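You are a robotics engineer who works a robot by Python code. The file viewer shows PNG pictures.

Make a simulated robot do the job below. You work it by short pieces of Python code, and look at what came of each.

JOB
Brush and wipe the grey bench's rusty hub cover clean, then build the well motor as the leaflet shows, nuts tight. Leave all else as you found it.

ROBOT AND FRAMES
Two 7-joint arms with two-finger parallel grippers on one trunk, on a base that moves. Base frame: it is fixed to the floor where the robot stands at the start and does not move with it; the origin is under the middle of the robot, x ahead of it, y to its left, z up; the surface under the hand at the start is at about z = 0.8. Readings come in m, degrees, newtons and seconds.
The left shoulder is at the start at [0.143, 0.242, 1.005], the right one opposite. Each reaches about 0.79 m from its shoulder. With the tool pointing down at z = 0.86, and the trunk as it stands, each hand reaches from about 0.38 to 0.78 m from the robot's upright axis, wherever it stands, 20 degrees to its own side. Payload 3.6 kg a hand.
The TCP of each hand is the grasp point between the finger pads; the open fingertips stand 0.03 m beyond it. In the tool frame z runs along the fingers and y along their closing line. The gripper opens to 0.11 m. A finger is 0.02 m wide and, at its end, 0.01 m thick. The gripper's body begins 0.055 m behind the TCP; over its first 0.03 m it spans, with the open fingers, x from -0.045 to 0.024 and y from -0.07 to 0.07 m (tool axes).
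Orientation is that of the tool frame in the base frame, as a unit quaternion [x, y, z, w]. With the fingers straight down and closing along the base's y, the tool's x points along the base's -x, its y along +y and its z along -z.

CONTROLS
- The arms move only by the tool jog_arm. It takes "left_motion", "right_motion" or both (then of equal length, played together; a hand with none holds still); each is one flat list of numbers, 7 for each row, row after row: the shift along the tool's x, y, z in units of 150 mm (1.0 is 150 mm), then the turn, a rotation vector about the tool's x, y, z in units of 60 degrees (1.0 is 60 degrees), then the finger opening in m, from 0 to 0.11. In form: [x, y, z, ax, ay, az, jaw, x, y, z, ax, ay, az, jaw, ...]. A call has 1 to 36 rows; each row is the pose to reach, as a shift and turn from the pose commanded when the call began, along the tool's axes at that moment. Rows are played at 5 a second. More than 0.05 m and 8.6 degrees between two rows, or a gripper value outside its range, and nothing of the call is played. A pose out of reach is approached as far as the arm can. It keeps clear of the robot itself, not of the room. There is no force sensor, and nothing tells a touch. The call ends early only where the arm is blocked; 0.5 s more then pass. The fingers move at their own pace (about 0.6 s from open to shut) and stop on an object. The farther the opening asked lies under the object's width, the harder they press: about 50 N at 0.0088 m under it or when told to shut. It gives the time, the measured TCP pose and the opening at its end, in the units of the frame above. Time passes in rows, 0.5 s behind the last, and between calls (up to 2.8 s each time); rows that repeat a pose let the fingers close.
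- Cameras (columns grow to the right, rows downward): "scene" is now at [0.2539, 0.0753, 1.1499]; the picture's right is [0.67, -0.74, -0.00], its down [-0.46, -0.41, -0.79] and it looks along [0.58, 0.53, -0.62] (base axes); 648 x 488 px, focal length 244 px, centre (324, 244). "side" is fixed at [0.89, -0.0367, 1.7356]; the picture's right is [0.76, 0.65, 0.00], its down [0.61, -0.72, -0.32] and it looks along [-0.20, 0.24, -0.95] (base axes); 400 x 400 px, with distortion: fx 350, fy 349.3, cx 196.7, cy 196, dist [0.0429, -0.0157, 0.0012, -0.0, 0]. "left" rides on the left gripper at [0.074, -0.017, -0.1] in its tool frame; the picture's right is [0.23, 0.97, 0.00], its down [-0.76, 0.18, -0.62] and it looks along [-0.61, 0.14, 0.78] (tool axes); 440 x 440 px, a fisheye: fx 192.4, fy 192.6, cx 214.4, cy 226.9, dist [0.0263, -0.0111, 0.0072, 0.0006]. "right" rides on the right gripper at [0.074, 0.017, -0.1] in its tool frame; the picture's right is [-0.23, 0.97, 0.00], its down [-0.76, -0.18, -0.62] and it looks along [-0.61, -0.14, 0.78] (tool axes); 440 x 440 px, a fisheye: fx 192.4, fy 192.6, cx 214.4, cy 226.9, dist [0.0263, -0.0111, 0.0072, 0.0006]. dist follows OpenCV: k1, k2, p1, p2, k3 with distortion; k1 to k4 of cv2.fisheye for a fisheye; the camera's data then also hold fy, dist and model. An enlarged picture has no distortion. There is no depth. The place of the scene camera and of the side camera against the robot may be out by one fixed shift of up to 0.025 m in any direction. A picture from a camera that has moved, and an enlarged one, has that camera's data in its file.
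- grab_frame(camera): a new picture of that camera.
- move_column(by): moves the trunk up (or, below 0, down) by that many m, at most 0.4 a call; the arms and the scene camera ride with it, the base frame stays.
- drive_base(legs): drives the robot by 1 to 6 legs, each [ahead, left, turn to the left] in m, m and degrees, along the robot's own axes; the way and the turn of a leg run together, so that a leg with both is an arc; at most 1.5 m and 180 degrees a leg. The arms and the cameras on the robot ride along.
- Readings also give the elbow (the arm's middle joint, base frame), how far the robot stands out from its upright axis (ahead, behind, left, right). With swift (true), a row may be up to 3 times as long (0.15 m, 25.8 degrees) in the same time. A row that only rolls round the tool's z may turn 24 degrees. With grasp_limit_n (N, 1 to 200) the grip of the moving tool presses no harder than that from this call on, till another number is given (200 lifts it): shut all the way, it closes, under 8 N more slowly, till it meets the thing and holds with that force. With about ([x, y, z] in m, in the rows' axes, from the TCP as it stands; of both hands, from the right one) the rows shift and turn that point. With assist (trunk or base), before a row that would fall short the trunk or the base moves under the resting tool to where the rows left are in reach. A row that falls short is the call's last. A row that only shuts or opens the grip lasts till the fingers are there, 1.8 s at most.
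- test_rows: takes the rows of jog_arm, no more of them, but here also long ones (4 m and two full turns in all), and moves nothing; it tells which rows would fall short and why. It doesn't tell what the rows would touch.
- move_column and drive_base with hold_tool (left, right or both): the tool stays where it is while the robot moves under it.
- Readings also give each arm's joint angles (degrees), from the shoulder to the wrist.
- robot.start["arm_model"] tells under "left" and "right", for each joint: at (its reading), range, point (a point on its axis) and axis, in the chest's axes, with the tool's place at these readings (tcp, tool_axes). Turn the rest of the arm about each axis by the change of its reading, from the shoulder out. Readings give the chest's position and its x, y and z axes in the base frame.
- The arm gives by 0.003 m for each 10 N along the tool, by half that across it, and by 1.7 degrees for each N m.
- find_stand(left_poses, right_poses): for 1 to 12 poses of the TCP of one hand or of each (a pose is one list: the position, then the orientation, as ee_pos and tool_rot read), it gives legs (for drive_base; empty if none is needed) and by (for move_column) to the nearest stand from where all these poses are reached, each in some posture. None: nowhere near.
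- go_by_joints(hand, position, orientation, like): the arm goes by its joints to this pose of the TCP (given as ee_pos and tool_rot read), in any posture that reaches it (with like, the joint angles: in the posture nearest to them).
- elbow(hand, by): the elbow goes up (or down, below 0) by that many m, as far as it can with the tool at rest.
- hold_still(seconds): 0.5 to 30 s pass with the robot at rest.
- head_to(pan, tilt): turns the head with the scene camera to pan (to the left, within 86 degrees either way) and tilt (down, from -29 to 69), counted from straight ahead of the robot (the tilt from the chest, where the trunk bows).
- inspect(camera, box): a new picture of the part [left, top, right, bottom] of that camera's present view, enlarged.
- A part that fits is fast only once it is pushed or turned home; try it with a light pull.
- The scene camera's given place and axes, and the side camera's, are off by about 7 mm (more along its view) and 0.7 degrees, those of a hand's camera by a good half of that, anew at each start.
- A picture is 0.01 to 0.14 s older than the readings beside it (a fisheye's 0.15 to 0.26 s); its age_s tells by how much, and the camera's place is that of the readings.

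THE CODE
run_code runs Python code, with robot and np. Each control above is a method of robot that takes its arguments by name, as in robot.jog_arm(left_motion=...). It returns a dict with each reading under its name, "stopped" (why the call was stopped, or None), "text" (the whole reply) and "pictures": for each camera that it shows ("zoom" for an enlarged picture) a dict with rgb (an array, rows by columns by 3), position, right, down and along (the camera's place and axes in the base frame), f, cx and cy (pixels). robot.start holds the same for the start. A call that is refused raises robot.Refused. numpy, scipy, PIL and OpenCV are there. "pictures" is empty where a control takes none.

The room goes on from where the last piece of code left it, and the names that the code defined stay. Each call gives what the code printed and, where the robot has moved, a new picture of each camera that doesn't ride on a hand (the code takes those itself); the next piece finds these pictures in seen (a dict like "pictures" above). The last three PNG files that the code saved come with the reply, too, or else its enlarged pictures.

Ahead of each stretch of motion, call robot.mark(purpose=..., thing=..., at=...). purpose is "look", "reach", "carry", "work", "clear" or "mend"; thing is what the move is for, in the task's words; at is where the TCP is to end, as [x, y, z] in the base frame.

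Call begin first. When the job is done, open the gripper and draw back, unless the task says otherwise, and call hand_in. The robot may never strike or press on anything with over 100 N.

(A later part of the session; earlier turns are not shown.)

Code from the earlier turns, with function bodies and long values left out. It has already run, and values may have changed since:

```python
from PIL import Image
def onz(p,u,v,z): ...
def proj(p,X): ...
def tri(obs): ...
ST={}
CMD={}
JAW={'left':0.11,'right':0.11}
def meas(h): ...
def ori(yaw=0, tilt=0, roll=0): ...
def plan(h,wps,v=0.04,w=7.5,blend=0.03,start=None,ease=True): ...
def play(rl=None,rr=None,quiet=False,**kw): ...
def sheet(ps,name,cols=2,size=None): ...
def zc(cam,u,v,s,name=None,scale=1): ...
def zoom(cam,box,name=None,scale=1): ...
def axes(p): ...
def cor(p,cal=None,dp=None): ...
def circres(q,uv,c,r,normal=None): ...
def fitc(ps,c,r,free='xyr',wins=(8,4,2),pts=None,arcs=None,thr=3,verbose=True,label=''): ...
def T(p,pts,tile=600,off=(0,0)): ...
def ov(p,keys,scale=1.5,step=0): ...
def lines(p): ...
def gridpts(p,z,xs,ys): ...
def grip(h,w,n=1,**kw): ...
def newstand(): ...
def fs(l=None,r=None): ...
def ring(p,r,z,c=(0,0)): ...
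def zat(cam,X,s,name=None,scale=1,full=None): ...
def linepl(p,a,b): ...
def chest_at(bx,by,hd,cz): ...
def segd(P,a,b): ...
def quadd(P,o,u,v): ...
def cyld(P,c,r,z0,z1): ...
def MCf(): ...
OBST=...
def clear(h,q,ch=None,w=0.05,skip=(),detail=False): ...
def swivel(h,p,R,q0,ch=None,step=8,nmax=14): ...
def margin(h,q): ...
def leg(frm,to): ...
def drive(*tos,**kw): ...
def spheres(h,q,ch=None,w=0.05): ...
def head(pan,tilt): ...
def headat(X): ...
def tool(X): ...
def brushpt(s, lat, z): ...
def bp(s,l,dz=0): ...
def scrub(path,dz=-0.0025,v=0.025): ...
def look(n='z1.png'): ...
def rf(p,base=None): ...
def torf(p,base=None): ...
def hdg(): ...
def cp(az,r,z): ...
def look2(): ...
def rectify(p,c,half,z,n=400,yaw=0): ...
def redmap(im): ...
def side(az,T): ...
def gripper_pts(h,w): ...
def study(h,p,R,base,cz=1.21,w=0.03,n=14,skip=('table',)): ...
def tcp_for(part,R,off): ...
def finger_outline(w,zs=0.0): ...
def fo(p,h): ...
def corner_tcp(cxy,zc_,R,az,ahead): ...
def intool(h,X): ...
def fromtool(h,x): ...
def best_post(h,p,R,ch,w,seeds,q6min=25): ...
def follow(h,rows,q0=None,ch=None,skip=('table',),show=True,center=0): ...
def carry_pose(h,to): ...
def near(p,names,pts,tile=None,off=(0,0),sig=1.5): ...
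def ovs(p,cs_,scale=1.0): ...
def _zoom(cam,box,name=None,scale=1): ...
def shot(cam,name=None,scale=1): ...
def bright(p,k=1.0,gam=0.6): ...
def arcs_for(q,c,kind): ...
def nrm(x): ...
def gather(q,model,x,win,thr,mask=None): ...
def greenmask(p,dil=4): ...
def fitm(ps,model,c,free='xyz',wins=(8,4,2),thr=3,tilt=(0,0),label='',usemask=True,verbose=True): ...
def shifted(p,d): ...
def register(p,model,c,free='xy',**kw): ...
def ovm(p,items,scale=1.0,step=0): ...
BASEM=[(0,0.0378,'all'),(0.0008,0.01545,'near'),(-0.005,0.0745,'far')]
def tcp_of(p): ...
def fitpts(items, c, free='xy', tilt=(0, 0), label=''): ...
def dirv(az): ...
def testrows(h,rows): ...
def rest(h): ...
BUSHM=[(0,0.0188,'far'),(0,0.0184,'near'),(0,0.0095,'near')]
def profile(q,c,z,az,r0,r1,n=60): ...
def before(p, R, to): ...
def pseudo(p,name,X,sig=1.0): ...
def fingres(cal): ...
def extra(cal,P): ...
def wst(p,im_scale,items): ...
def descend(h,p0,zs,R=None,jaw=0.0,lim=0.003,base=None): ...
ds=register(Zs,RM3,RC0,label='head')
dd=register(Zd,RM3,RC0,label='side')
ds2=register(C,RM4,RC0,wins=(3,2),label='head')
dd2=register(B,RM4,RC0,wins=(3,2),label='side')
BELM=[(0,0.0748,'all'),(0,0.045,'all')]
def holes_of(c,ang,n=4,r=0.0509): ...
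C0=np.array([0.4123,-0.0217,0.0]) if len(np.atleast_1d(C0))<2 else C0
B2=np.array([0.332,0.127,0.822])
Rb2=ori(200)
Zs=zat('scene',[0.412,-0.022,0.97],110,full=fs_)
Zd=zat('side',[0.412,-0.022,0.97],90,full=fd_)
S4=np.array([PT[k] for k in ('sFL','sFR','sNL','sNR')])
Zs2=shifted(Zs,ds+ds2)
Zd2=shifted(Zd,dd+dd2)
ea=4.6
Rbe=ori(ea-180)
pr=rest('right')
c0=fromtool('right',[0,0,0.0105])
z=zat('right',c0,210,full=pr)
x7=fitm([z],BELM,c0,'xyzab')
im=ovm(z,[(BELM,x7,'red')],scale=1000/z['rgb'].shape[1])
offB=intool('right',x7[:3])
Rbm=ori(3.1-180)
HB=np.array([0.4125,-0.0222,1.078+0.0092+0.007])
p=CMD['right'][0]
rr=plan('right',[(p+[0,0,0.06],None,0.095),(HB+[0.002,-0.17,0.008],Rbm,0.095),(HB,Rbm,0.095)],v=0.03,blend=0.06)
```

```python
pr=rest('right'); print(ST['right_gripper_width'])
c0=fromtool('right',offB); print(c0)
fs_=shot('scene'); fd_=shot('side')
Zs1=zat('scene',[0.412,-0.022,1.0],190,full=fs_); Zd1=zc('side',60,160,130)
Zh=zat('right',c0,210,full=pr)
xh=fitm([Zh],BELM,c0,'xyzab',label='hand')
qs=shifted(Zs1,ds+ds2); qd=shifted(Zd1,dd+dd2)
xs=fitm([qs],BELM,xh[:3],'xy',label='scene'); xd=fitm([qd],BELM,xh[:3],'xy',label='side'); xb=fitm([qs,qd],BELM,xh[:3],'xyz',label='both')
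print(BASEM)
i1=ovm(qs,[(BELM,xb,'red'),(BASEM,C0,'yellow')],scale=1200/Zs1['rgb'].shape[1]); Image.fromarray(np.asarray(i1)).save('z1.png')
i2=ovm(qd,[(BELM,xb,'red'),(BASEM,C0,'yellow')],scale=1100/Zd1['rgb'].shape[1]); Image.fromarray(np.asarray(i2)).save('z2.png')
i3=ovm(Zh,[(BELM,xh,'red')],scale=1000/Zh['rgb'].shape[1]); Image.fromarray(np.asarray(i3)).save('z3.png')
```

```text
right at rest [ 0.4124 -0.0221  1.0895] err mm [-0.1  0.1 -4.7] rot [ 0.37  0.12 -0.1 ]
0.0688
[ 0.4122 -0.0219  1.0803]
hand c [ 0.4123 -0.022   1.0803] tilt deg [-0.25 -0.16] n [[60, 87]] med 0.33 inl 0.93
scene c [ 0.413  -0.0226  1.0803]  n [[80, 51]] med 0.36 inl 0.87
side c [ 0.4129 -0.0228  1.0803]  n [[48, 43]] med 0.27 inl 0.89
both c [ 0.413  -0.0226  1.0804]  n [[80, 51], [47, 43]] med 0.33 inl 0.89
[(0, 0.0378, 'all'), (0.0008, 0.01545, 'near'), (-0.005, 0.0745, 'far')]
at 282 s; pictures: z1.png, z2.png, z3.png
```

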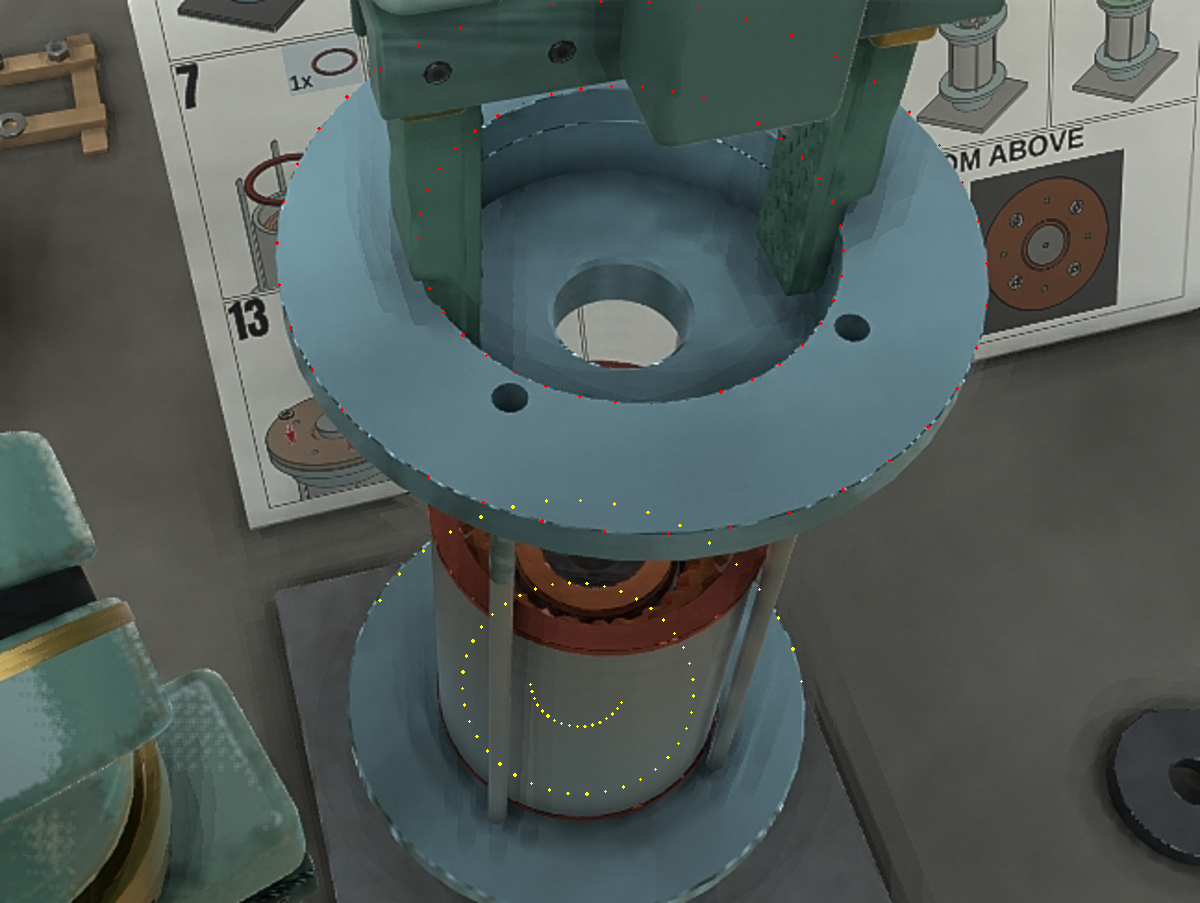

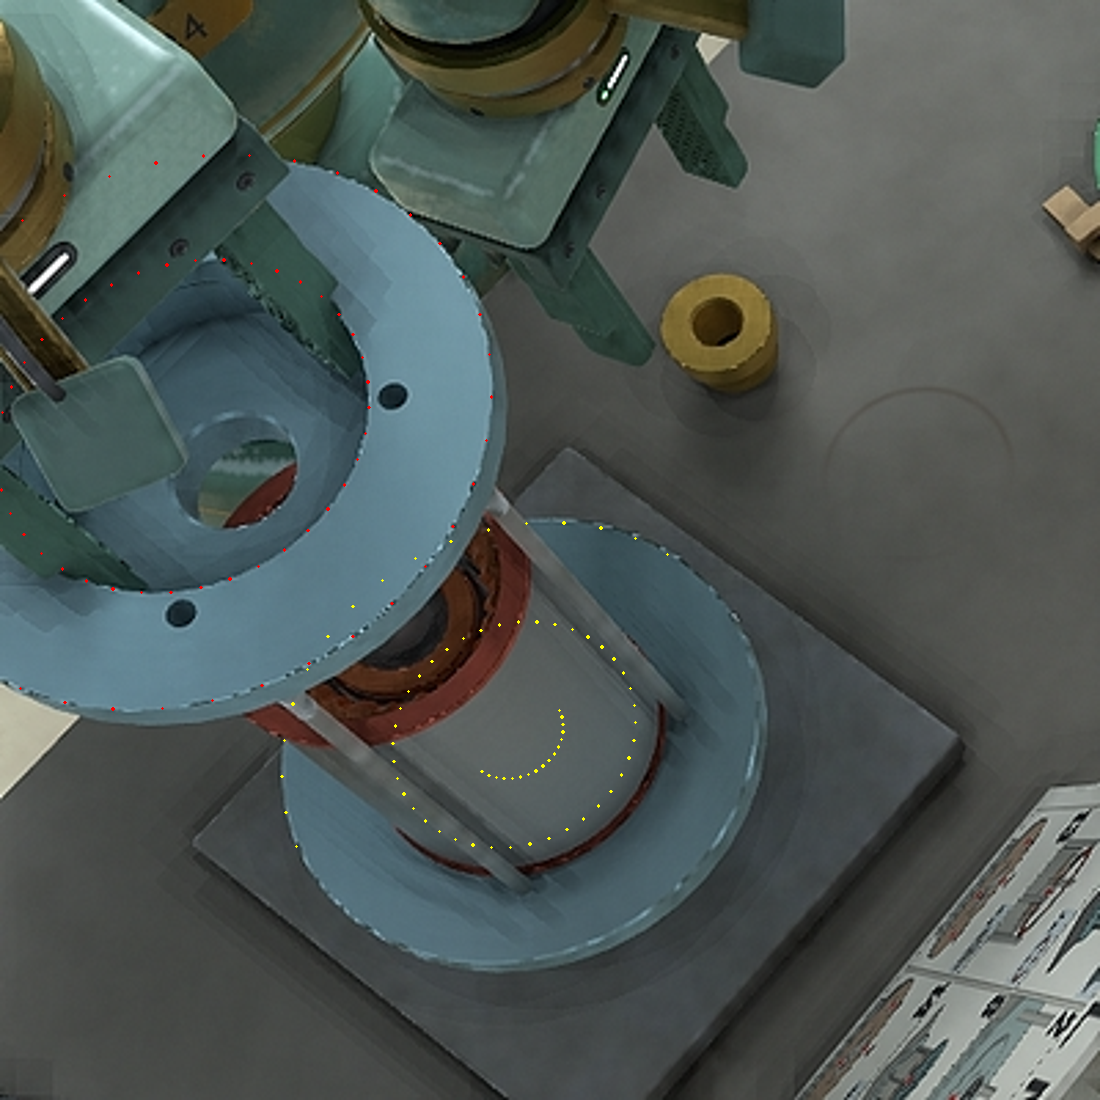

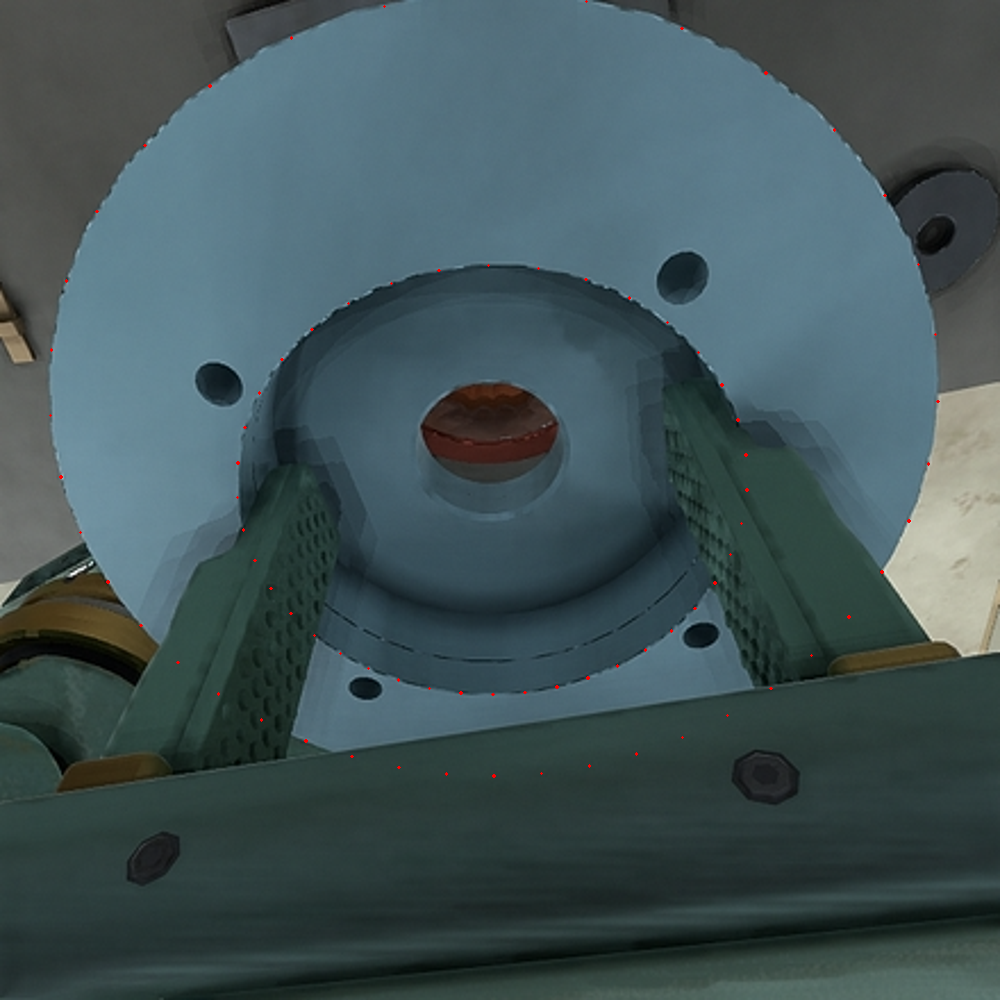

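```python
st_s=np.array([onz(Zs2,u,v,1.0303) for u,v in T(Zs,[(210,45),(294,320),(642,244)],800)])
st_d=np.array([onz(Zd2,u,v,1.0303) for u,v in T(Zd,[(1296,280),(1089,496),(1091,127),(883,335)],800,off=(800,0))])
h_s=np.array([onz(qs,u,v,1.0804) for u,v in T(Zs1,[(509,398),(852,327)],1200)])
h_d=np.array([onz(qd,u,v,1.0804) for u,v in T(Zd1,[(393,396),(181,613)],1100)])
h_h=np.array([onz(cor(Zh),u,v,1.0803) for u,v in T(Zh,[(219,384),(683,277),(365,688),(701,635)],1000)])
print('studs scene FL NL NR\n',st_s,'\nstuds side\n',st_d,st_d.mean(0),'\nholes scene NL NR\n',h_s,'\nholes side FL FR\n',h_d,'\nhand',h_h,h_h.mean(0))
def ang(P,c): return (np.degrees(np.arctan2(P[:,1]-c[1],P[:,0]-c[0]))-45)%90
print(ang(st_d,st_d.mean(0)),ang(h_h,h_h.mean(0)),ang(S4,S4.mean(0)))
print('diff mm scene',(h_s-st_s[1:])[:,:2]*1000,'side',(h_d-st_d[:2])[:,:2]*1000)
# check that the head camera has not shifted against the motor
BF=[(0,0.0745,'near')]
for nm,p0,p1 in (('scene',Zs2,qs),('side',Zd2,qd)):
    for p_ in (p0,p1): fitm([p_],[(0,0.0745,'all')],[0.4123,-0.0217,0.8595],'xy',label=nm,wins=(4,2))
print(Zs['position'],Zs1['position'])
```

```text
studs scene FL NL NR
 [[ 0.4463  0.0163  1.0303]
 [ 0.3745  0.0126  1.0303]
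 [ 0.3781 -0.0593  1.0303]] 
studs side
 [[ 0.4461  0.0165  1.0303]
 [ 0.4498 -0.0551  1.0303]
 [ 0.3748  0.0126  1.0303]
 [ 0.3784 -0.0589  1.0303]] [ 0.4123 -0.0212  1.0303] 
holes scene NL NR
 [[ 0.3751  0.0115  1.0804]
 [ 0.3789 -0.0604  1.0804]] 
holes side FL FR
 [[ 0.4472  0.0151  1.0804]
 [ 0.4509 -0.0565  1.0804]] 
hand [[ 0.4465  0.0156  1.0803]
 [ 0.4503 -0.0562  1.0803]
 [ 0.3746  0.0122  1.0803]
 [ 0.3785 -0.0598  1.0803]] [ 0.4125 -0.022   1.0803]
[3.1186 2.9203 2.9191 3.0331] [2.9049 2.9193 2.8923 2.9641] [3.021  2.6957 2.9705 3.1816]
diff mm scene [[ 0.6403 -1.0355]
 [ 0.7624 -1.1212]] side [[ 1.1081 -1.4429]
 [ 1.0995 -1.3754]]
scene c [ 0.4138 -0.0217  0.8595]  n [[48]] med 0.77 inl 0.56
scene c [ 0.4116 -0.0215  0.8595]  n [[71]] med 0.59 inl 0.68
side c [ 0.4123 -0.0213  0.8595]  n [[93]] med 0.32 inl 0.81
side c [ 0.4157 -0.0212  0.8595]  n [[102]] med 0.54 inl 0.72
[0.1966 0.0557 1.3296] [0.1979 0.0556 1.3293]
at 282 s; pictures: none, as the robot has not moved
```

```python
p=CMD['right'][0]+[-0.0007,0.001,0]
r=play(rr=[(p+[0,0,z],Rbm,0.095) for z in (-0.004,-0.009,-0.0125)])
```

```text
right t=284.9 pos [ 0.4127 -0.0209  1.0775] err mm [ 0.9  0.3 -4.2] rot err [ 0.23  0.12 -0.01] w 0.0688 q [92.1, 25.2, -74.1, 117.4, -135.3, 131.0, 36.1]
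at 285 s; pictures: scene, side
```

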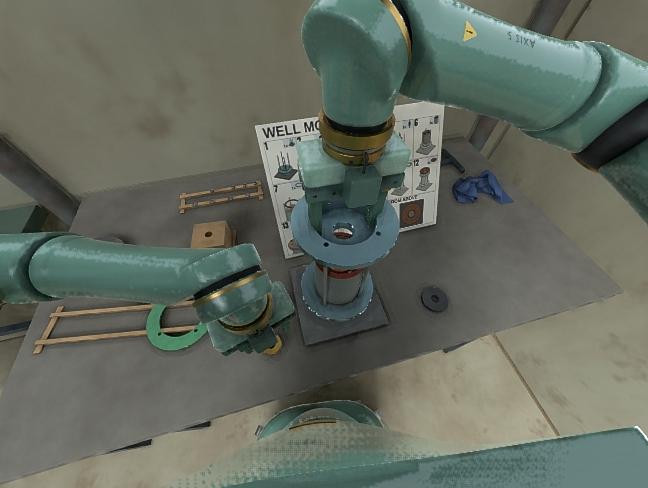

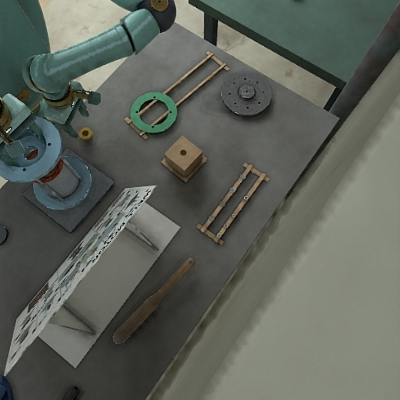

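```python
def bellmeas(show=False):
    global qs,qd,Zs1,Zd1,Zh
    pr=rest('right'); c0=fromtool('right',offB)
    fs_=shot('scene')
    Zs1=zat('scene',[0.412,-0.022,1.0],190,full=fs_); Zd1=zc('side',60,160,130)
    Zh=zat('right',c0,210,full=pr)
    xh=fitm([Zh],BELM,c0,'xyzab',label='hand')
    qs=shifted(Zs1,ds+ds2); qd=shifted(Zd1,dd+dd2)
    xs=fitm([qs],BELM,xh[:3],'xy',label='scene'); xd=fitm([qd],BELM,xh[:3],'xy',label='side'); xb=fitm([qs,qd],BELM,xh[:3],'xyz',label='both')
    print('intool',intool('right',xh[:3]),'w',ST['right_gripper_width'])
    if show: sheet([Zs1,Zd1,Zh],'s1.png',cols=3,size=620)
    return xb
xb=bellmeas()
```

```text
right at rest [ 0.4105 -0.0223  1.0761] err mm [-1.3 -1.1 -5.6] rot [ 0.33  0.17 -0.15]
hand c [ 0.4104 -0.0222  1.0669] tilt deg [-0.16 -0.16] n [[56, 85]] med 0.36 inl 0.94
scene c [ 0.412  -0.0218  1.0669]  n [[76, 43]] med 0.40 inl 0.92
side c [ 0.4119 -0.022   1.0669]  n [[55, 42]] med 0.31 inl 0.90
both c [ 0.4119 -0.0218  1.0669]  n [[77, 43], [54, 42]] med 0.38 inl 0.93
intool [-0.0001 -0.      0.0092] w 0.0688
at 286 s; pictures: 640_zoom.png, 641_zoom.png, 642_zoom.png
```

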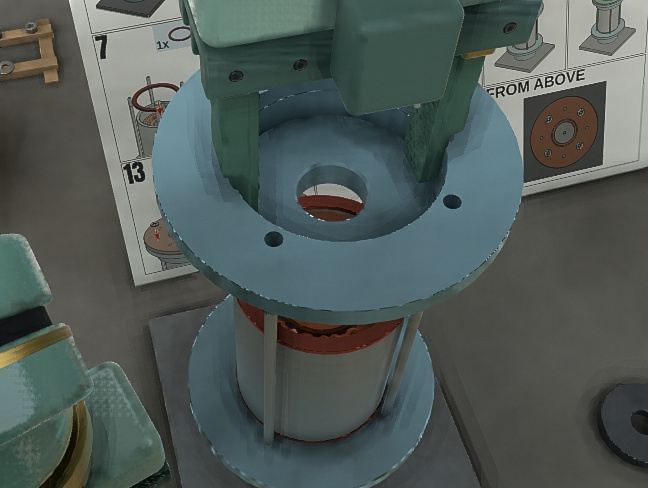

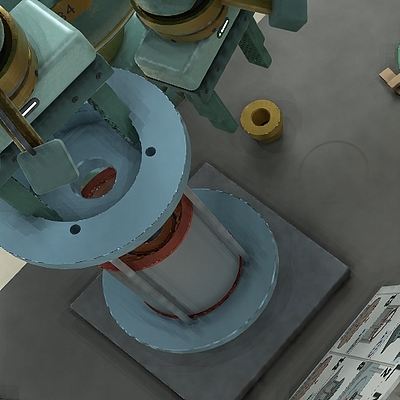

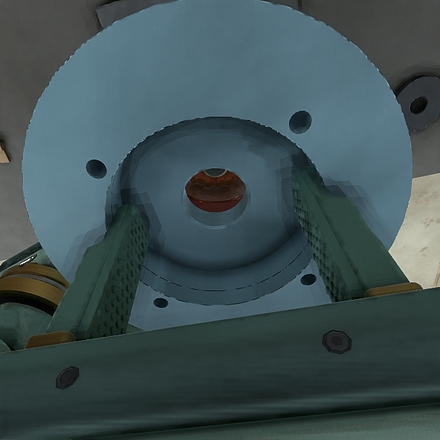

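```python
p=CMD['right'][0]+[0.0004,0.0002,0]; print(p)
ok=descend('right',p,[(-0.002,-0.005,-0.008,-0.011),(-0.016,-0.024,-0.033,-0.041,-0.046)],R=Rbm,jaw=0.095,lim=0.004,base=-0.0045)
print(ok)
```

```text
[ 0.4122 -0.021   1.0817]
right t=288.9 pos [ 0.4124 -0.0211  1.0645] err mm [ 0.2 -0.1 -6.2] rot err [ 0.23  0.12 -0.01] w 0.0688 q [90.8, 25.2, -74.9, 117.6, -136.2, 129.9, 36.7]
right t=290.1 pos [ 0.4132 -0.0214  1.0287] err mm [ 1.  -0.4 -7. ] rot err [ 0.23  0.12 -0.01] w 0.0688 q [86.6, 25.8, -77.5, 118.3, -139.1, 126.2, 38.4]
True
at 290 s; pictures: scene, side
```

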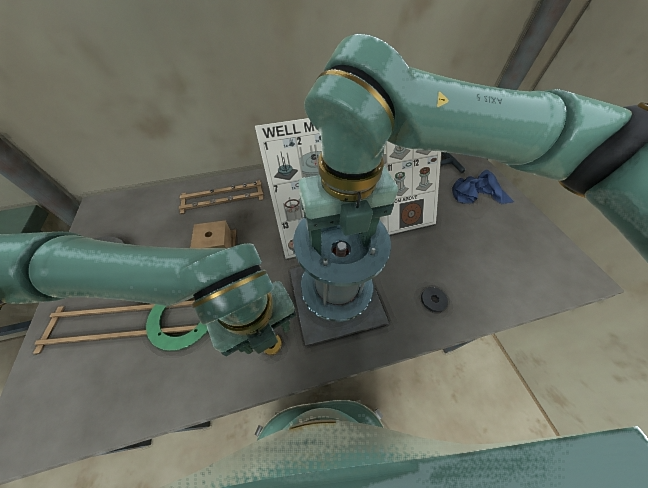

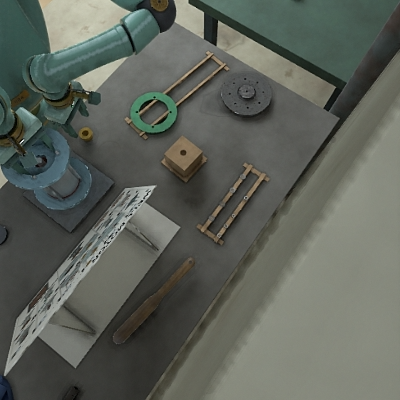

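```python
robot.mark(purpose='work',thing='end bell',at=[0.4125,-0.0217,1.02])
p=CMD['right'][0].copy(); p[2]=0
ok=descend('right',p,[(1.031,1.026,1.022,1.019),(1.016,1.013)],R=Rbm,jaw=0.095,lim=0.011,base=0)
print(ok)
```

```text
right t=291.1 pos [ 0.4133 -0.0217  1.0209] err mm [ 1.1 -0.7  1.9] rot err [ 0.23 -0.11 -0.12] w 0.0688 q [85.7, 25.9, -78.3, 118.2, -140.0, 125.1, 38.6]
right t=291.7 pos [ 0.4132 -0.0217  1.0208] err mm [ 1.  -0.7  7.8] rot err [ 0.23 -0.11 -0.12] w 0.0688 q [85.7, 26.1, -78.3, 118.1, -140.0, 125.0, 38.6]
True
at 292 s; pictures: scene, side
```

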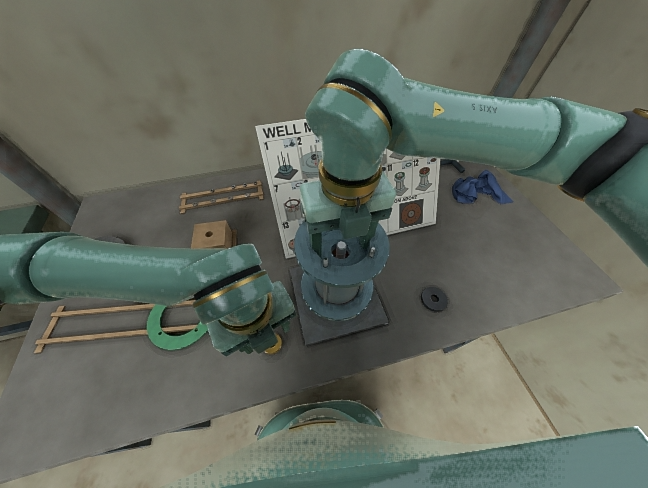

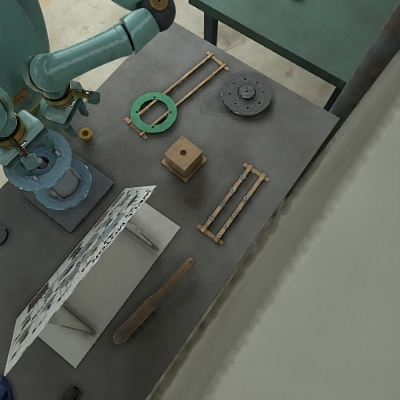

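```python
xb=bellmeas(True)
```

```text
right at rest [ 0.412  -0.0209  1.0206] err mm [-0.2  0.1  7.6] rot [ 0.14 -0.08 -0.18]
hand c [ 0.4119 -0.0209  1.0115] tilt deg [-0.31  0.13] n [[57, 84]] med 0.46 inl 0.82
scene c [ 0.4123 -0.0211  1.0115]  n [[62, 40]] med 0.36 inl 0.81
side c [ 0.412  -0.021   1.0115]  n [[82, 37]] med 0.34 inl 0.88
both c [ 0.4121 -0.021   1.0118]  n [[62, 40], [82, 37]] med 0.36 inl 0.85
intool [-0.0001  0.      0.0091] w 0.0688
at 293 s; pictures: s1.png
```

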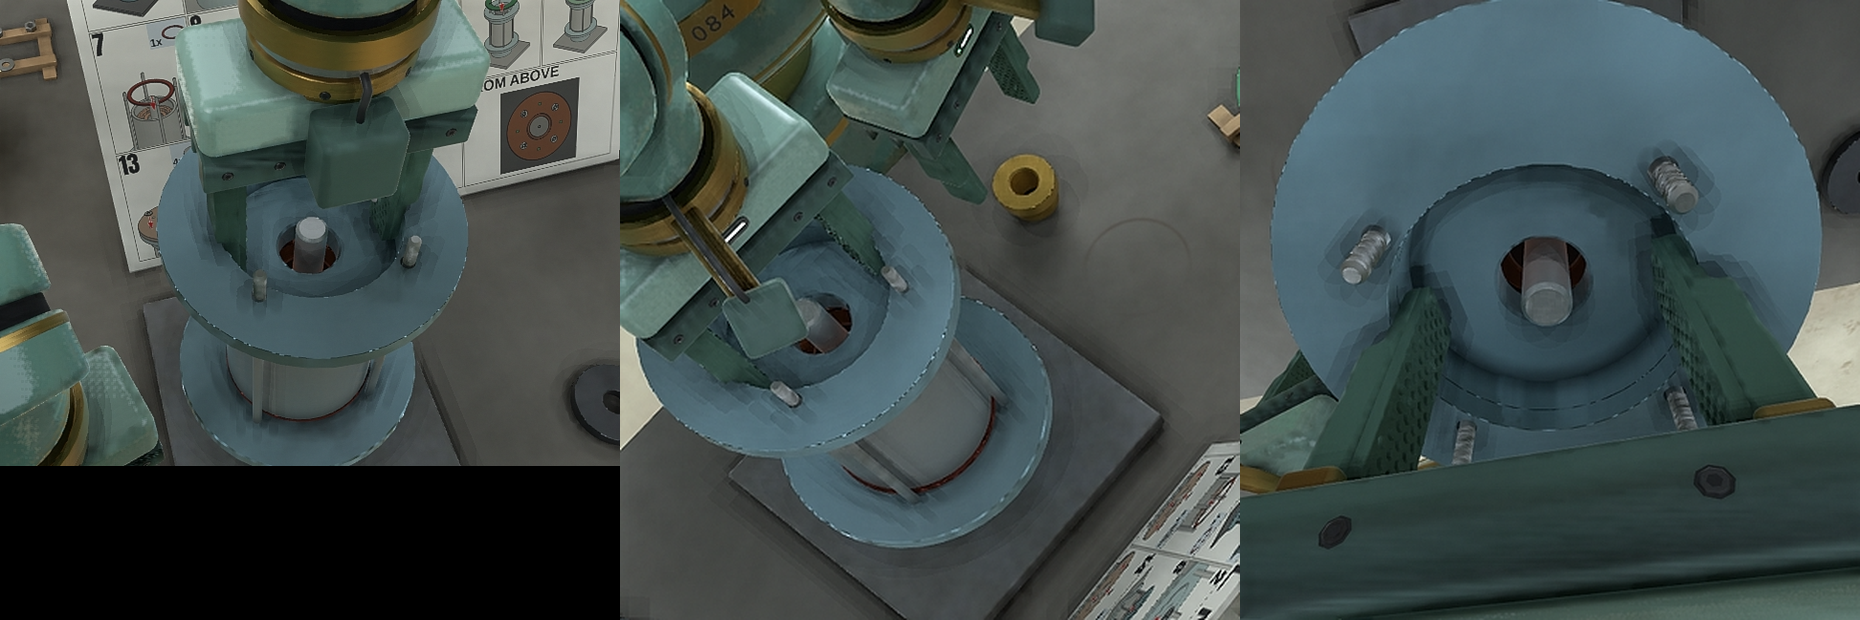

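```python
plf=rest('left')
print(proj(cor(plf),[[0.39,0.017,0.976],[0.41,0.04,0.976]]))
z=zoom('left',[330,230,440,340])
sheet([plf,bright(z)],'s1.png',cols=2,size=900)
```

```text
left at rest [0.3299 0.1251 0.9021] err mm [-2.1 -1.9  2.1] rot [-0.    0.13 -0.06]
[[401.1484 303.0815]
 [422.7175 276.4558]]
at 295 s; pictures: s1.png
```

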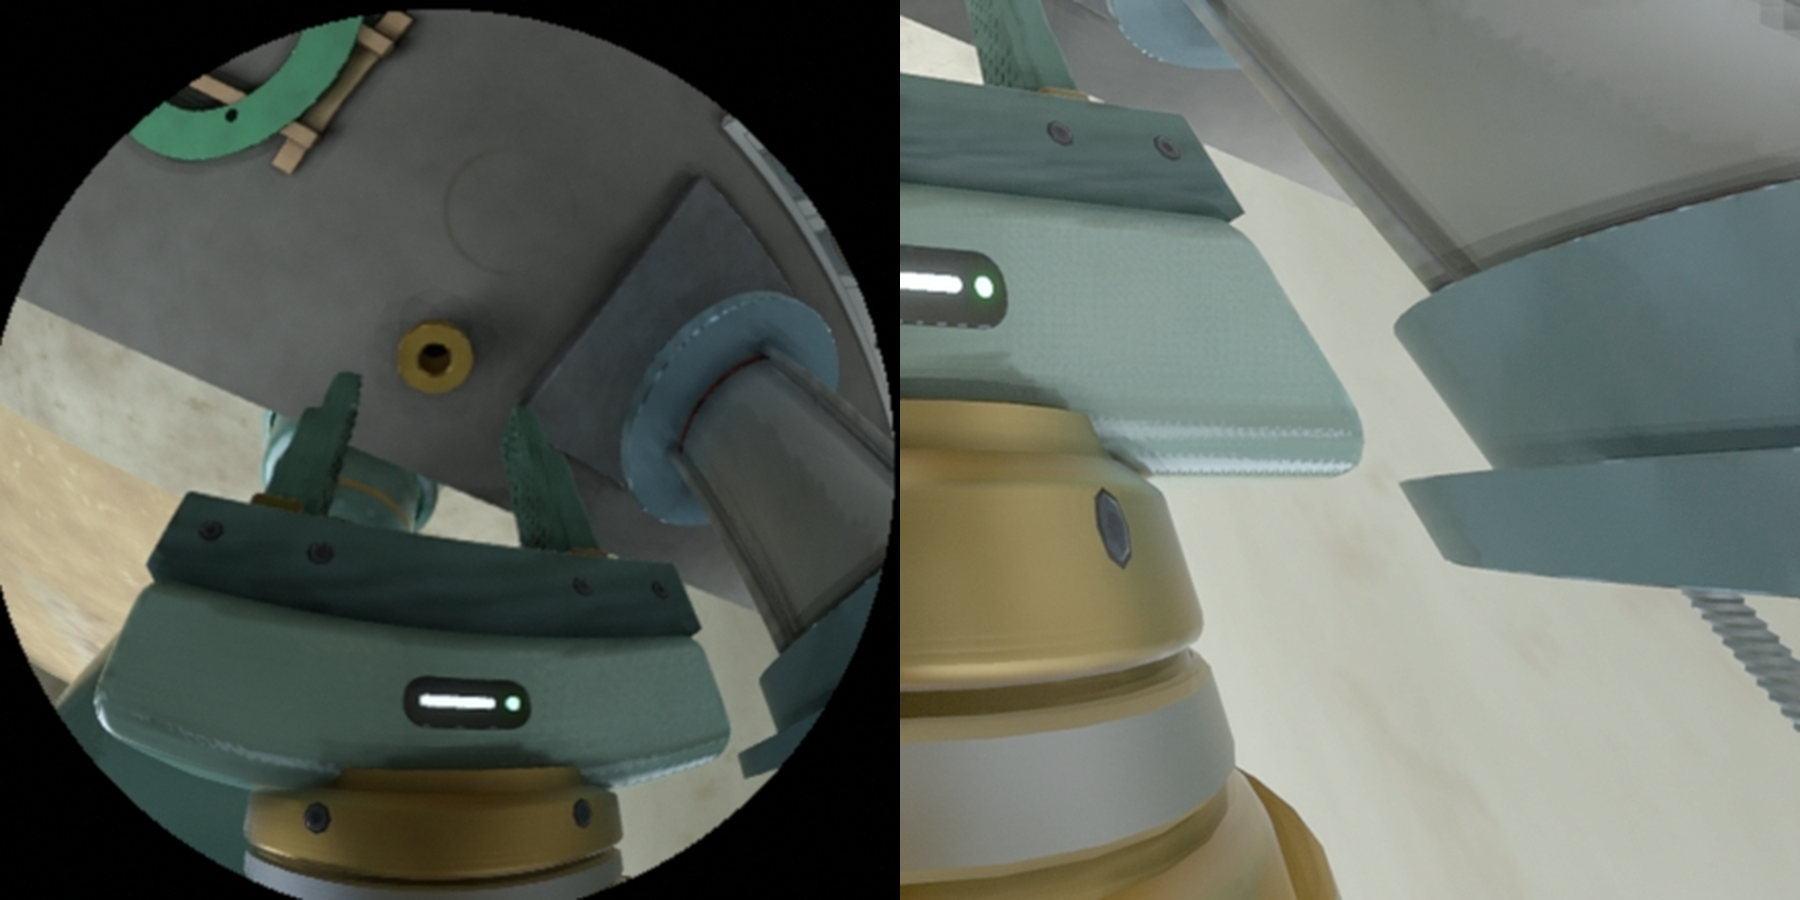

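```python
BT=np.array([0.4121,-0.0212,1.0116])
OBST['bell']=lambda P:np.minimum(cyld(P,BT[:2],0.075,1.002,1.012),cyld(P,BT[:2],0.061,0.977,1.003))
zb=zat('left',B2,70,full=plf); xb2=fitm([zb],BUSHM,B2,'xy'); rel=xb2[:3]-meas('left')[0]; print(rel)
G2=CMD['left'][0]+[rel[0],rel[1],0]; G2[2]=0.8435
DK=np.array([0.3575,-0.236,0.81])
p=CMD['right'][0].copy()
rr=[(p*[1,1,0]+[0,0,1.019],Rbm,0.095),(p*[1,1,0]+[0,0,1.02],Rbm,0.06),(p*[1,1,0]+[0,0,1.022],Rbm,0.055)]
JAW_=JAW['right']; JAW['right']=0.055
rr+=plan('right',[(p*[1,1,0]+[0,0,1.085],Rbm,0.055),(np.array([0.385,-0.2,1.07]),Rbm,0.07),(DK*[1,1,0]+[0,0,0.89],Rbm,0.08)],start=rr[-1][:2],blend=0.04)
JAW['right']=JAW_
follow('right',rr[5:])
rl=plan('left',[(G2+[0,0,0.02],Rb2,0.056),(G2,Rb2,0.052)],v=0.015)
follow('left',rl)
print(len(rr),len(rl),testrows('right',rr),testrows('left',rl))
```

```text
c [0.3328 0.1271 0.822 ]  n [[1, 53, 0]] med 0.20 inl 0.96
[ 0.0029  0.002  -0.0801]
end q [  64.   68.  -81.  129. -143.   97.   24.] min margin 12 max err 0.0000 {'studs': (0.019, 0.134), 'stator': (0.071, 0.155), 'bell': (0.034, 0.114)}
end q [  67.   28.  -98.  124. -158.  106.   90.] min margin 6 max err 0.0000 {'studs': (0.046, 0.073), 'flange': (0.046, 0.15), 'stator': (0.05, 0.087), 'bell': (0.023, 0.048)}
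right every row is in reach
left every row is in reach
15 5 True True
at 297 s; pictures: scene, side, 656_zoom.png
```

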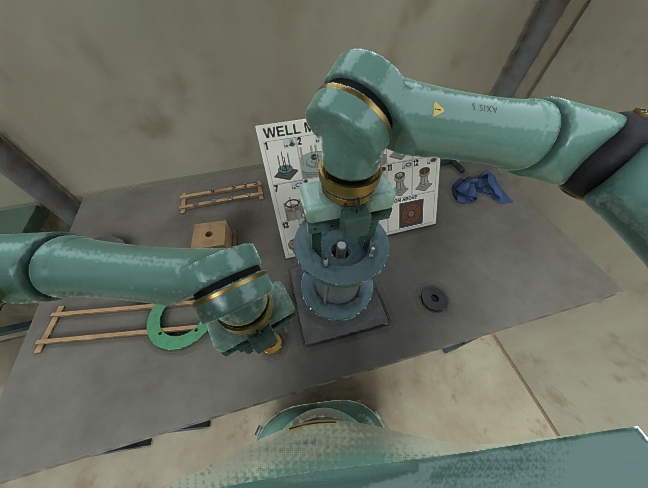

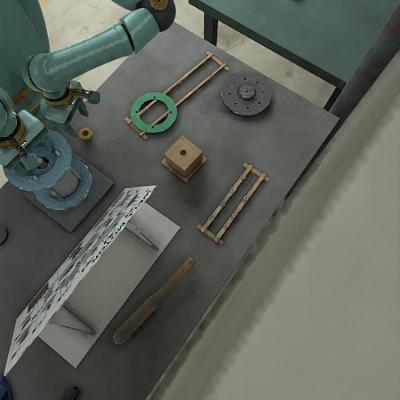

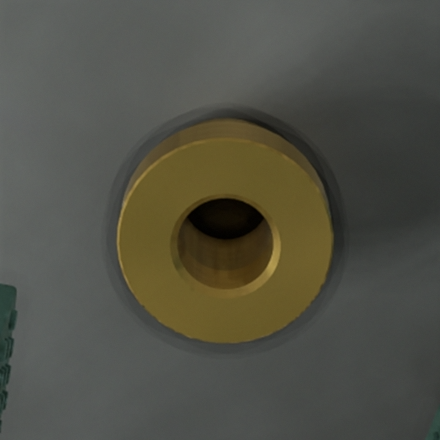

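```python
xb2=fitpts([(zb,0,0.0188,[(117,243),(333,238),(225,343),(225,139)]),(zb,0,0.0095,[(170,244),(280,243),(225,193),(225,296)])],B2,'xy')
rel=xb2[:3]-meas('left')[0]; print(rel)
G2=CMD['left'][0]+[rel[0],rel[1],0]; G2[2]=0.8435
rl=plan('left',[(G2+[0,0,0.02],Rb2,0.056),(G2,Rb2,0.052)],v=0.015)
robot.mark(purpose='clear',thing='end bell',at=[0.4122,-0.021,1.085])
r=play(rr=rr[:6],quiet=True)
robot.mark(purpose='reach',thing='brass bush and thrust disc',at=[float(v) for v in G2])
r=play(rl=[(CMD['left'][0],Rb2,0.06)]*(len(rr)-6-len(rl))+rl,rr=rr[6:])
```

```text
[0.3298 0.1252 0.822 ] [0. 0.] res [-2.3 -2.4 -2.3 -0.8 -1.7 -1.7 -1.2 -0.6]
[-0.0001  0.0001 -0.0801]
left t=301.0 pos [0.331  0.1254 0.843 ] err mm [-0.9 -1.7 -0.5] rot err [ 0.09  0.13 -0.08] w 0.0526 q [71.3, 26.4, -103.0, 124.4, -154.3, 101.4, 95.9]
right t=301.0 pos [ 0.3559 -0.2372  0.8913] err mm [-1.6 -1.2  1.3] rot err [-0.    0.11  0.11] w 0.0795 q [64.1, 68.9, -81.1, 129.1, -142.3, 96.6, 23.8]
at 301 s; pictures: scene, side
```

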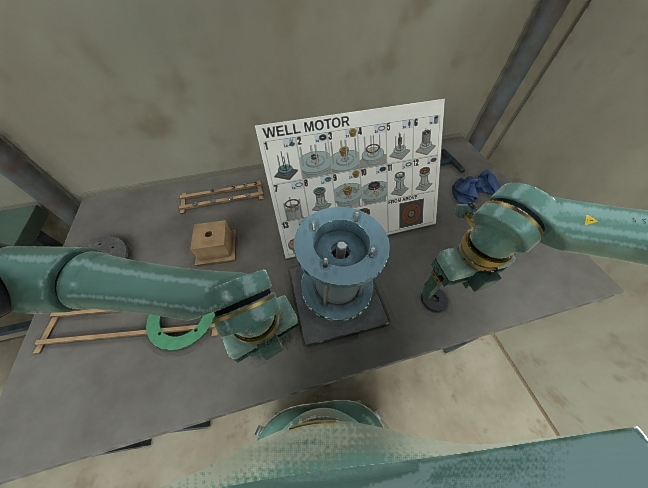

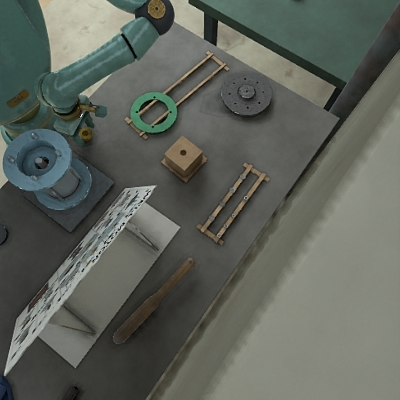

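```python
plf=rest('left'); pr=rest('right')
fs_=shot('scene'); fd_=shot('side')
Zs=zat('scene',BT,110,full=fs_); Zd=zat('side',BT,80,full=fd_)
qs=shifted(Zs,ds+ds2); qd=shifted(Zd,dd+dd2)
xb=fitm([qs,qd],BELM,BT,'xyzab',label='bell')
zb=zat('left',B2,90,full=plf); zk=zat('right',DK,100,full=pr)
sheet([Zs,Zd],'s1.png',cols=2,size=900); sheet([zb,zk],'s2.png',cols=2,size=900)
```

```text
left at rest [0.3319 0.1265 0.8458] err mm [ 0.  -0.6  2.3] rot [ 0.16  0.22 -0.01]
right at rest [ 0.3563 -0.2355  0.8918] err mm [-1.2  0.5  1.8] rot [ 0.08  0.33 -0.11]
bell c [ 0.4122 -0.0211  1.0114] tilt deg [-0.09 -0.15] n [[104, 119], [83, 117]] med 0.53 inl 0.75
at 301 s; pictures: s1.png, s2.png
```

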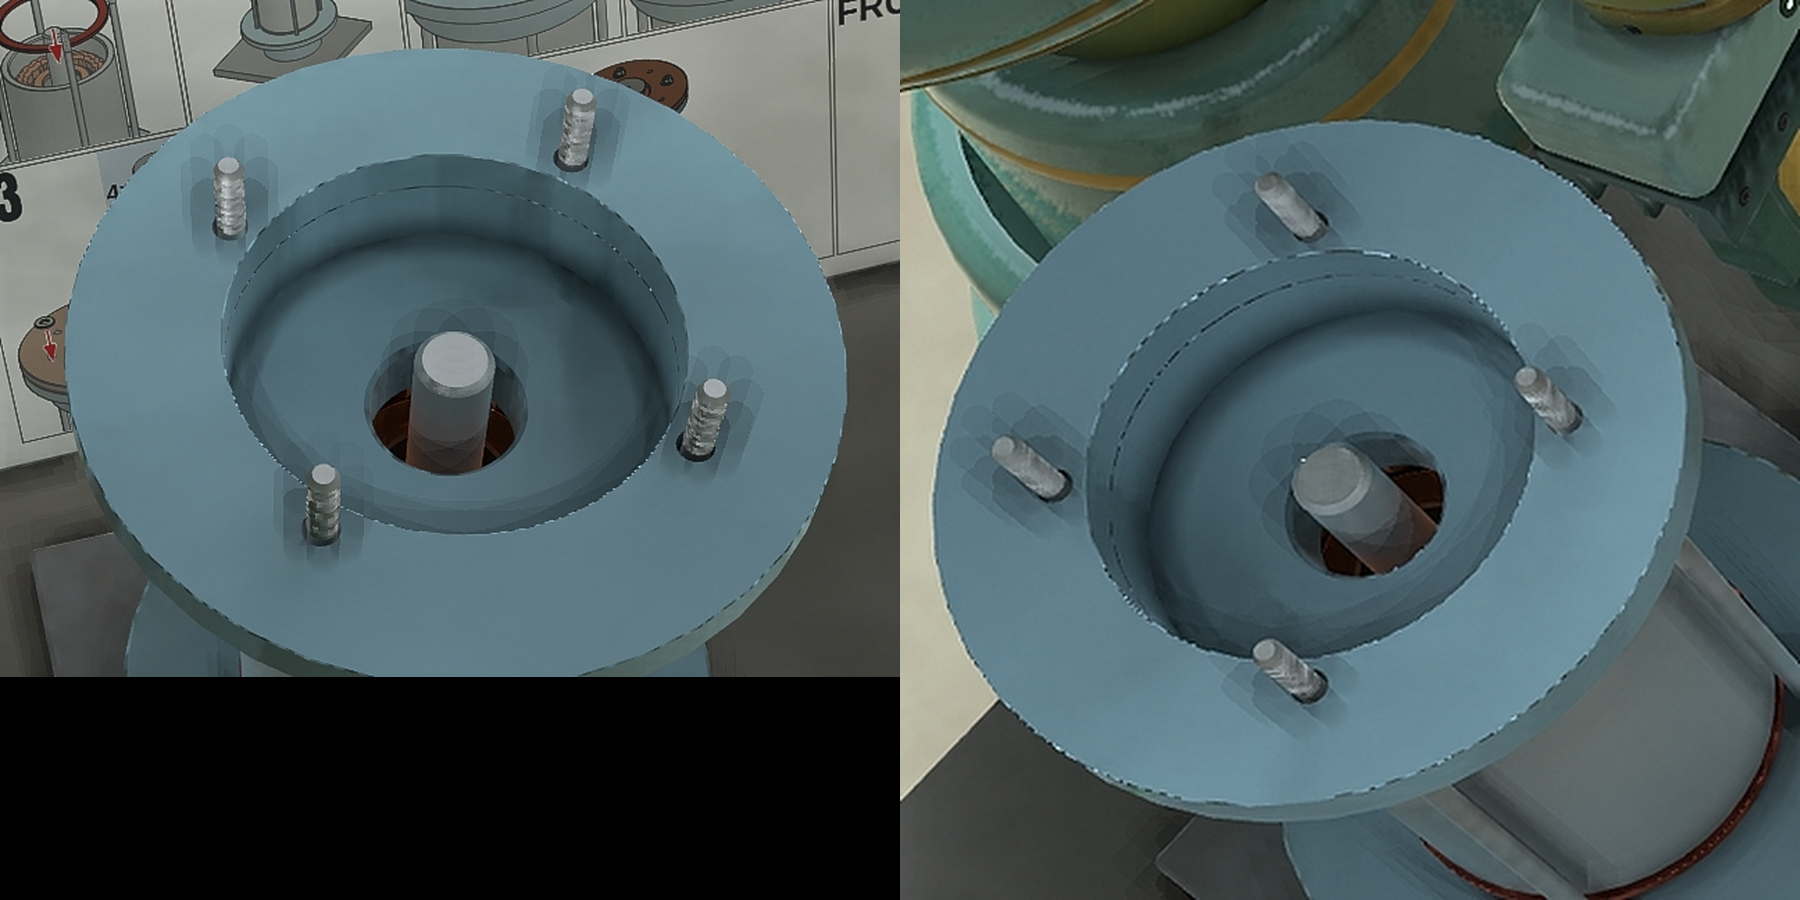

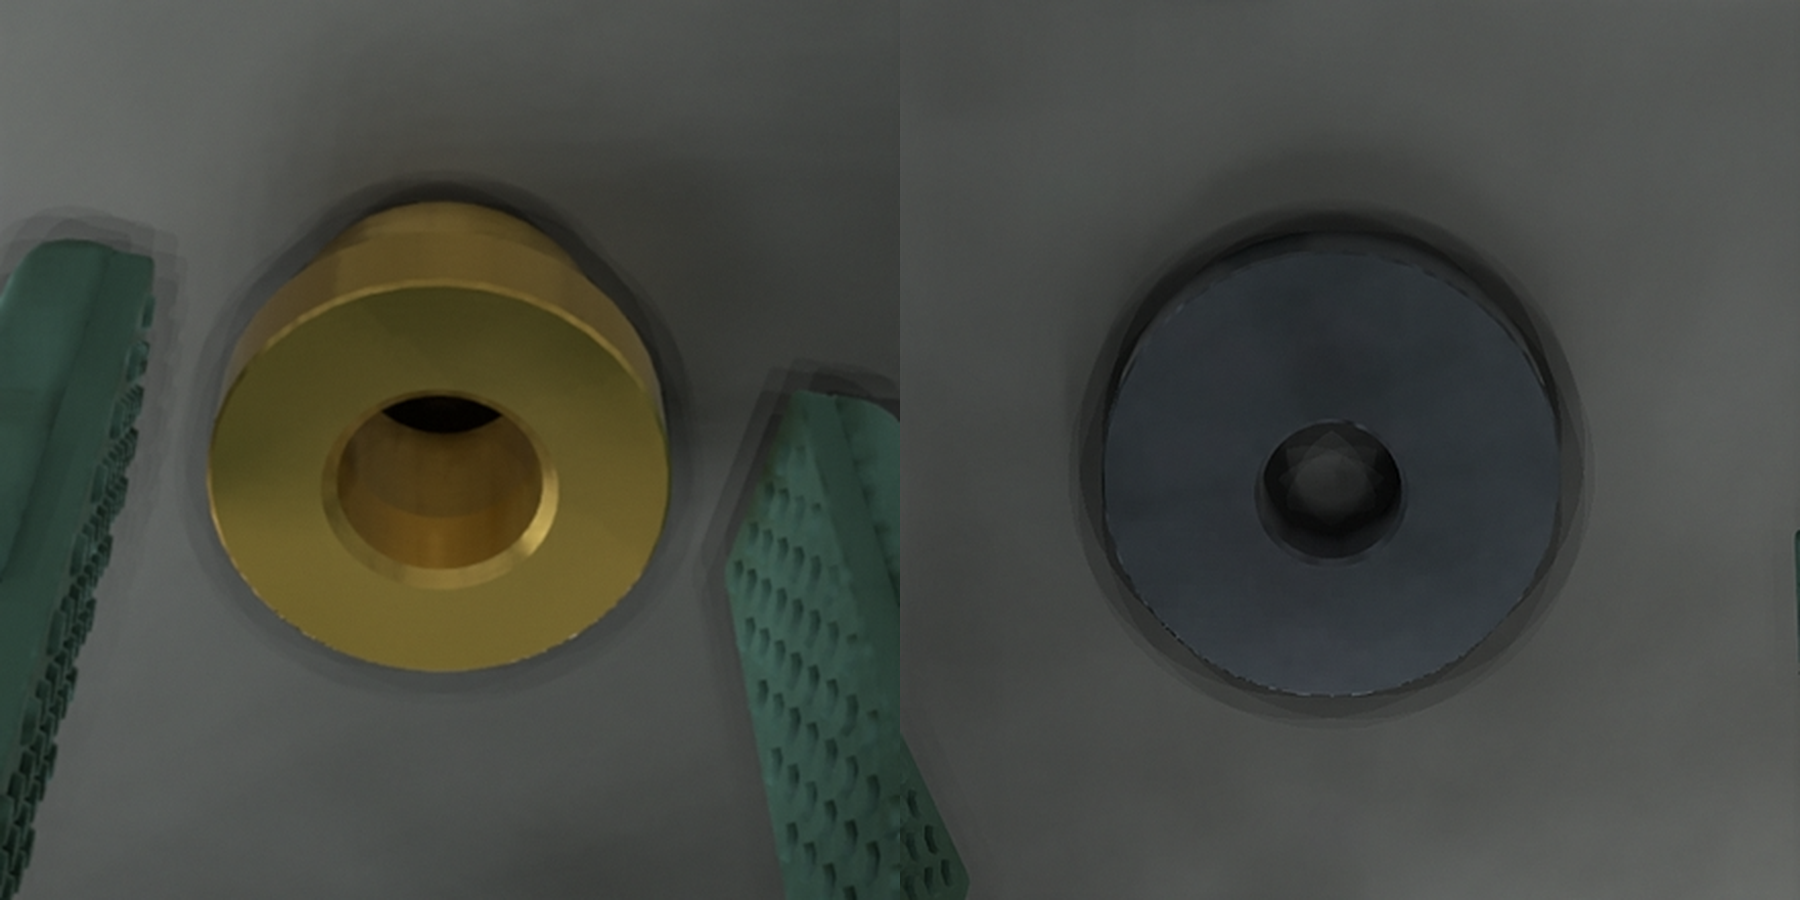

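```python
xb2=fitpts([(zb,0,0.0188,T(zb,[(208,478),(668,470),(440,671),(440,281),(290,622),(590,627)],900)),(zb,0,0.0095,T(zb,[(321,487),(559,487),(440,389),(440,589)],900))],B2,'xyz',label='bush')
print('bush in tool',intool('left',xb2[:3]))
DISCM=[(0,0.028,'all'),(0,0.0092,'all')]
xk=fitpts([(zk,0,0.028,T(zk,[(1104,470),(1561,470),(1332,696),(1332,251),(1170,632),(1490,636)],900,off=(900,0))),(zk,0,0.0093,T(zk,[(1255,492),(1408,492),(1332,419),(1332,565)],900,off=(900,0)))],DK,'xyz',label='disc')
print('disc rel',xk[:3]-meas('right')[0])
sh=tri([(qs,)+T(Zs,[(455,360)],900)[0],(qd,)+T(Zd,[(1329,476)],900,off=(900,0))[0]]) if False else None
xs_=fitpts([(qs,0,0.0068,T(Zs,[(422,360),(489,360),(455,333),(455,387)],900)),(qd,0,0.0068,T(Zd,[(1295,480),(1363,470),(1332,444),(1327,509)],900,off=(900,0)))],[0.413,-0.0224,1.0026],'xyz',label='shaft top')
xo=fitpts([(qs,0,0.016,T(Zs,[(364,405),(528,408),(447,476),(385,365),(510,365)],900)),(qd,0,0.016,T(Zd,[(1285,515),(1447,490),(1355,577),(1380,432),(1425,550)],900,off=(900,0)))],[0.412,-0.021,0.988],'xyz',label='bore top')
for nm,pp,ZZ,qq,off in (('scene',[(228,165),(582,96),(323,473),(714,388)],Zs,qs,0),('side',[(1527,377),(1266,650),(1267,183),(1004,447)],Zd,qd,900)):
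    P_=np.array([onz(qq,u,v,1.0303) for u,v in T(ZZ,pp,900,off=(off,0))]); print(nm,P_[:,:2],P_.mean(0))
```

```text
bush [0.3308 0.1277 0.8258] [0. 0.] res [-0.   1.2  0.4 -0.   0.9 -0.3 -0.9 -1.4 -0.4 -1.3]
bush in tool [-0.0005 -0.0014  0.0201]
disc [ 0.3571 -0.2341  0.8094] [0. 0.] res [ 0.6  0.2  0.  -0.1 -0.2 -0.5 -0.6 -0.  -0.   0.3]
disc rel [ 0.0008  0.0014 -0.0824]
shaft top [ 0.4125 -0.0222  1.0013] [0. 0.] res [ 1.   0.4  0.9  0.9  0.3 -0.5 -1.1 -0.5]
bore top [ 0.4123 -0.0213  0.9851] [0. 0.] res [-2.7 -2.2 -2.1  0.2 -3.  -0.7 -1.9  0.5 -1.5 -1.7]
scene [[ 0.4463  0.0164]
 [ 0.45   -0.0554]
 [ 0.3746  0.0125]
 [ 0.3782 -0.0593]] [ 0.4123 -0.0215  1.0303]
side [[ 0.446   0.0164]
 [ 0.4498 -0.055 ]
 [ 0.3746  0.0125]
 [ 0.3784 -0.059 ]] [ 0.4122 -0.0213  1.0303]
at 301 s; pictures: none, as the robot has not moved
```

```python
Rm2=ori(147)
H2=np.array([0.4124,-0.0217,1.052])
p=CMD['left'][0]
g=[(p,Rb2,0.043),(p,Rb2,0.0)]
JAW_=JAW['left']; JAW['left']=0.0
rl=plan('left',[(p+[0.003,0.003,0.06],None,0.0),(np.array([0.385,0.135,1.06]),ori(175),0.0),(np.array([0.405,0.06,1.092]),ori(155),0.0),(H2+[0,0,0.04],Rm2,0.0),(H2,Rm2,0.0)],blend=0.04)
JAW['left']=JAW_
follow('left',rl)
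GK=CMD['right'][0]+[0.0008,0.0014,-0.0595]
rr=plan('right',[(GK+[0,0,0.02],Rbm,0.074),(GK,Rbm,0.07)],v=0.012)
follow('right',rr)
if testrows('left',rl):
    robot.mark(purpose='reach',thing='brass bush',at=[float(v) for v in p])
    r=play(rl=g,grasp_limit_n=200)
    if 0.032<ST['left_gripper_width']<0.04:
        robot.mark(purpose='carry',thing='brass bush',at=[0.4124,-0.0217,1.017])
        r=play(rl=rl,rr=rr)
```

```text
end q [ 103.    2.  -91.   97. -118.  108.   32.] min margin 11 max err 0.0000 {'studs': (0.034, 0.075), 'flange': (0.064, 0.168), 'stator': (0.044, 0.097), 'bell': (0.01, 0.055)}
end q [  58.   65.  -84.  122. -147.   88.   27.] min margin 16 max err 0.0000 {'flange': (0.077, 0.168), 'bell': (0.078, 0.097)}
left every row is in reach
left t=302.2 pos [0.3307 0.1253 0.8435] err mm [-1.2 -1.8  0. ] rot err [-0.   -0.   -0.08] w 0.0365 q [71.3, 26.4, -103.0, 124.5, -154.5, 101.5, 96.1]
left t=305.2 pos [ 0.4128 -0.023   1.0509] err mm [ 0.4 -1.3 -1.1] rot err [-0.03 -0.11  0.12] w 0.0365 q [103.4, 1.3, -90.8, 96.5, -118.3, 107.5, 33.0]
right t=305.2 pos [ 0.3592 -0.2352  0.8304] err mm [ 0.9 -0.6 -0.1] rot err [-0.11 -0.   -0.01] w 0.0696 q [57.2, 64.7, -83.4, 122.2, -146.9, 88.8, 26.6]
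at 305 s; pictures: scene, side
```

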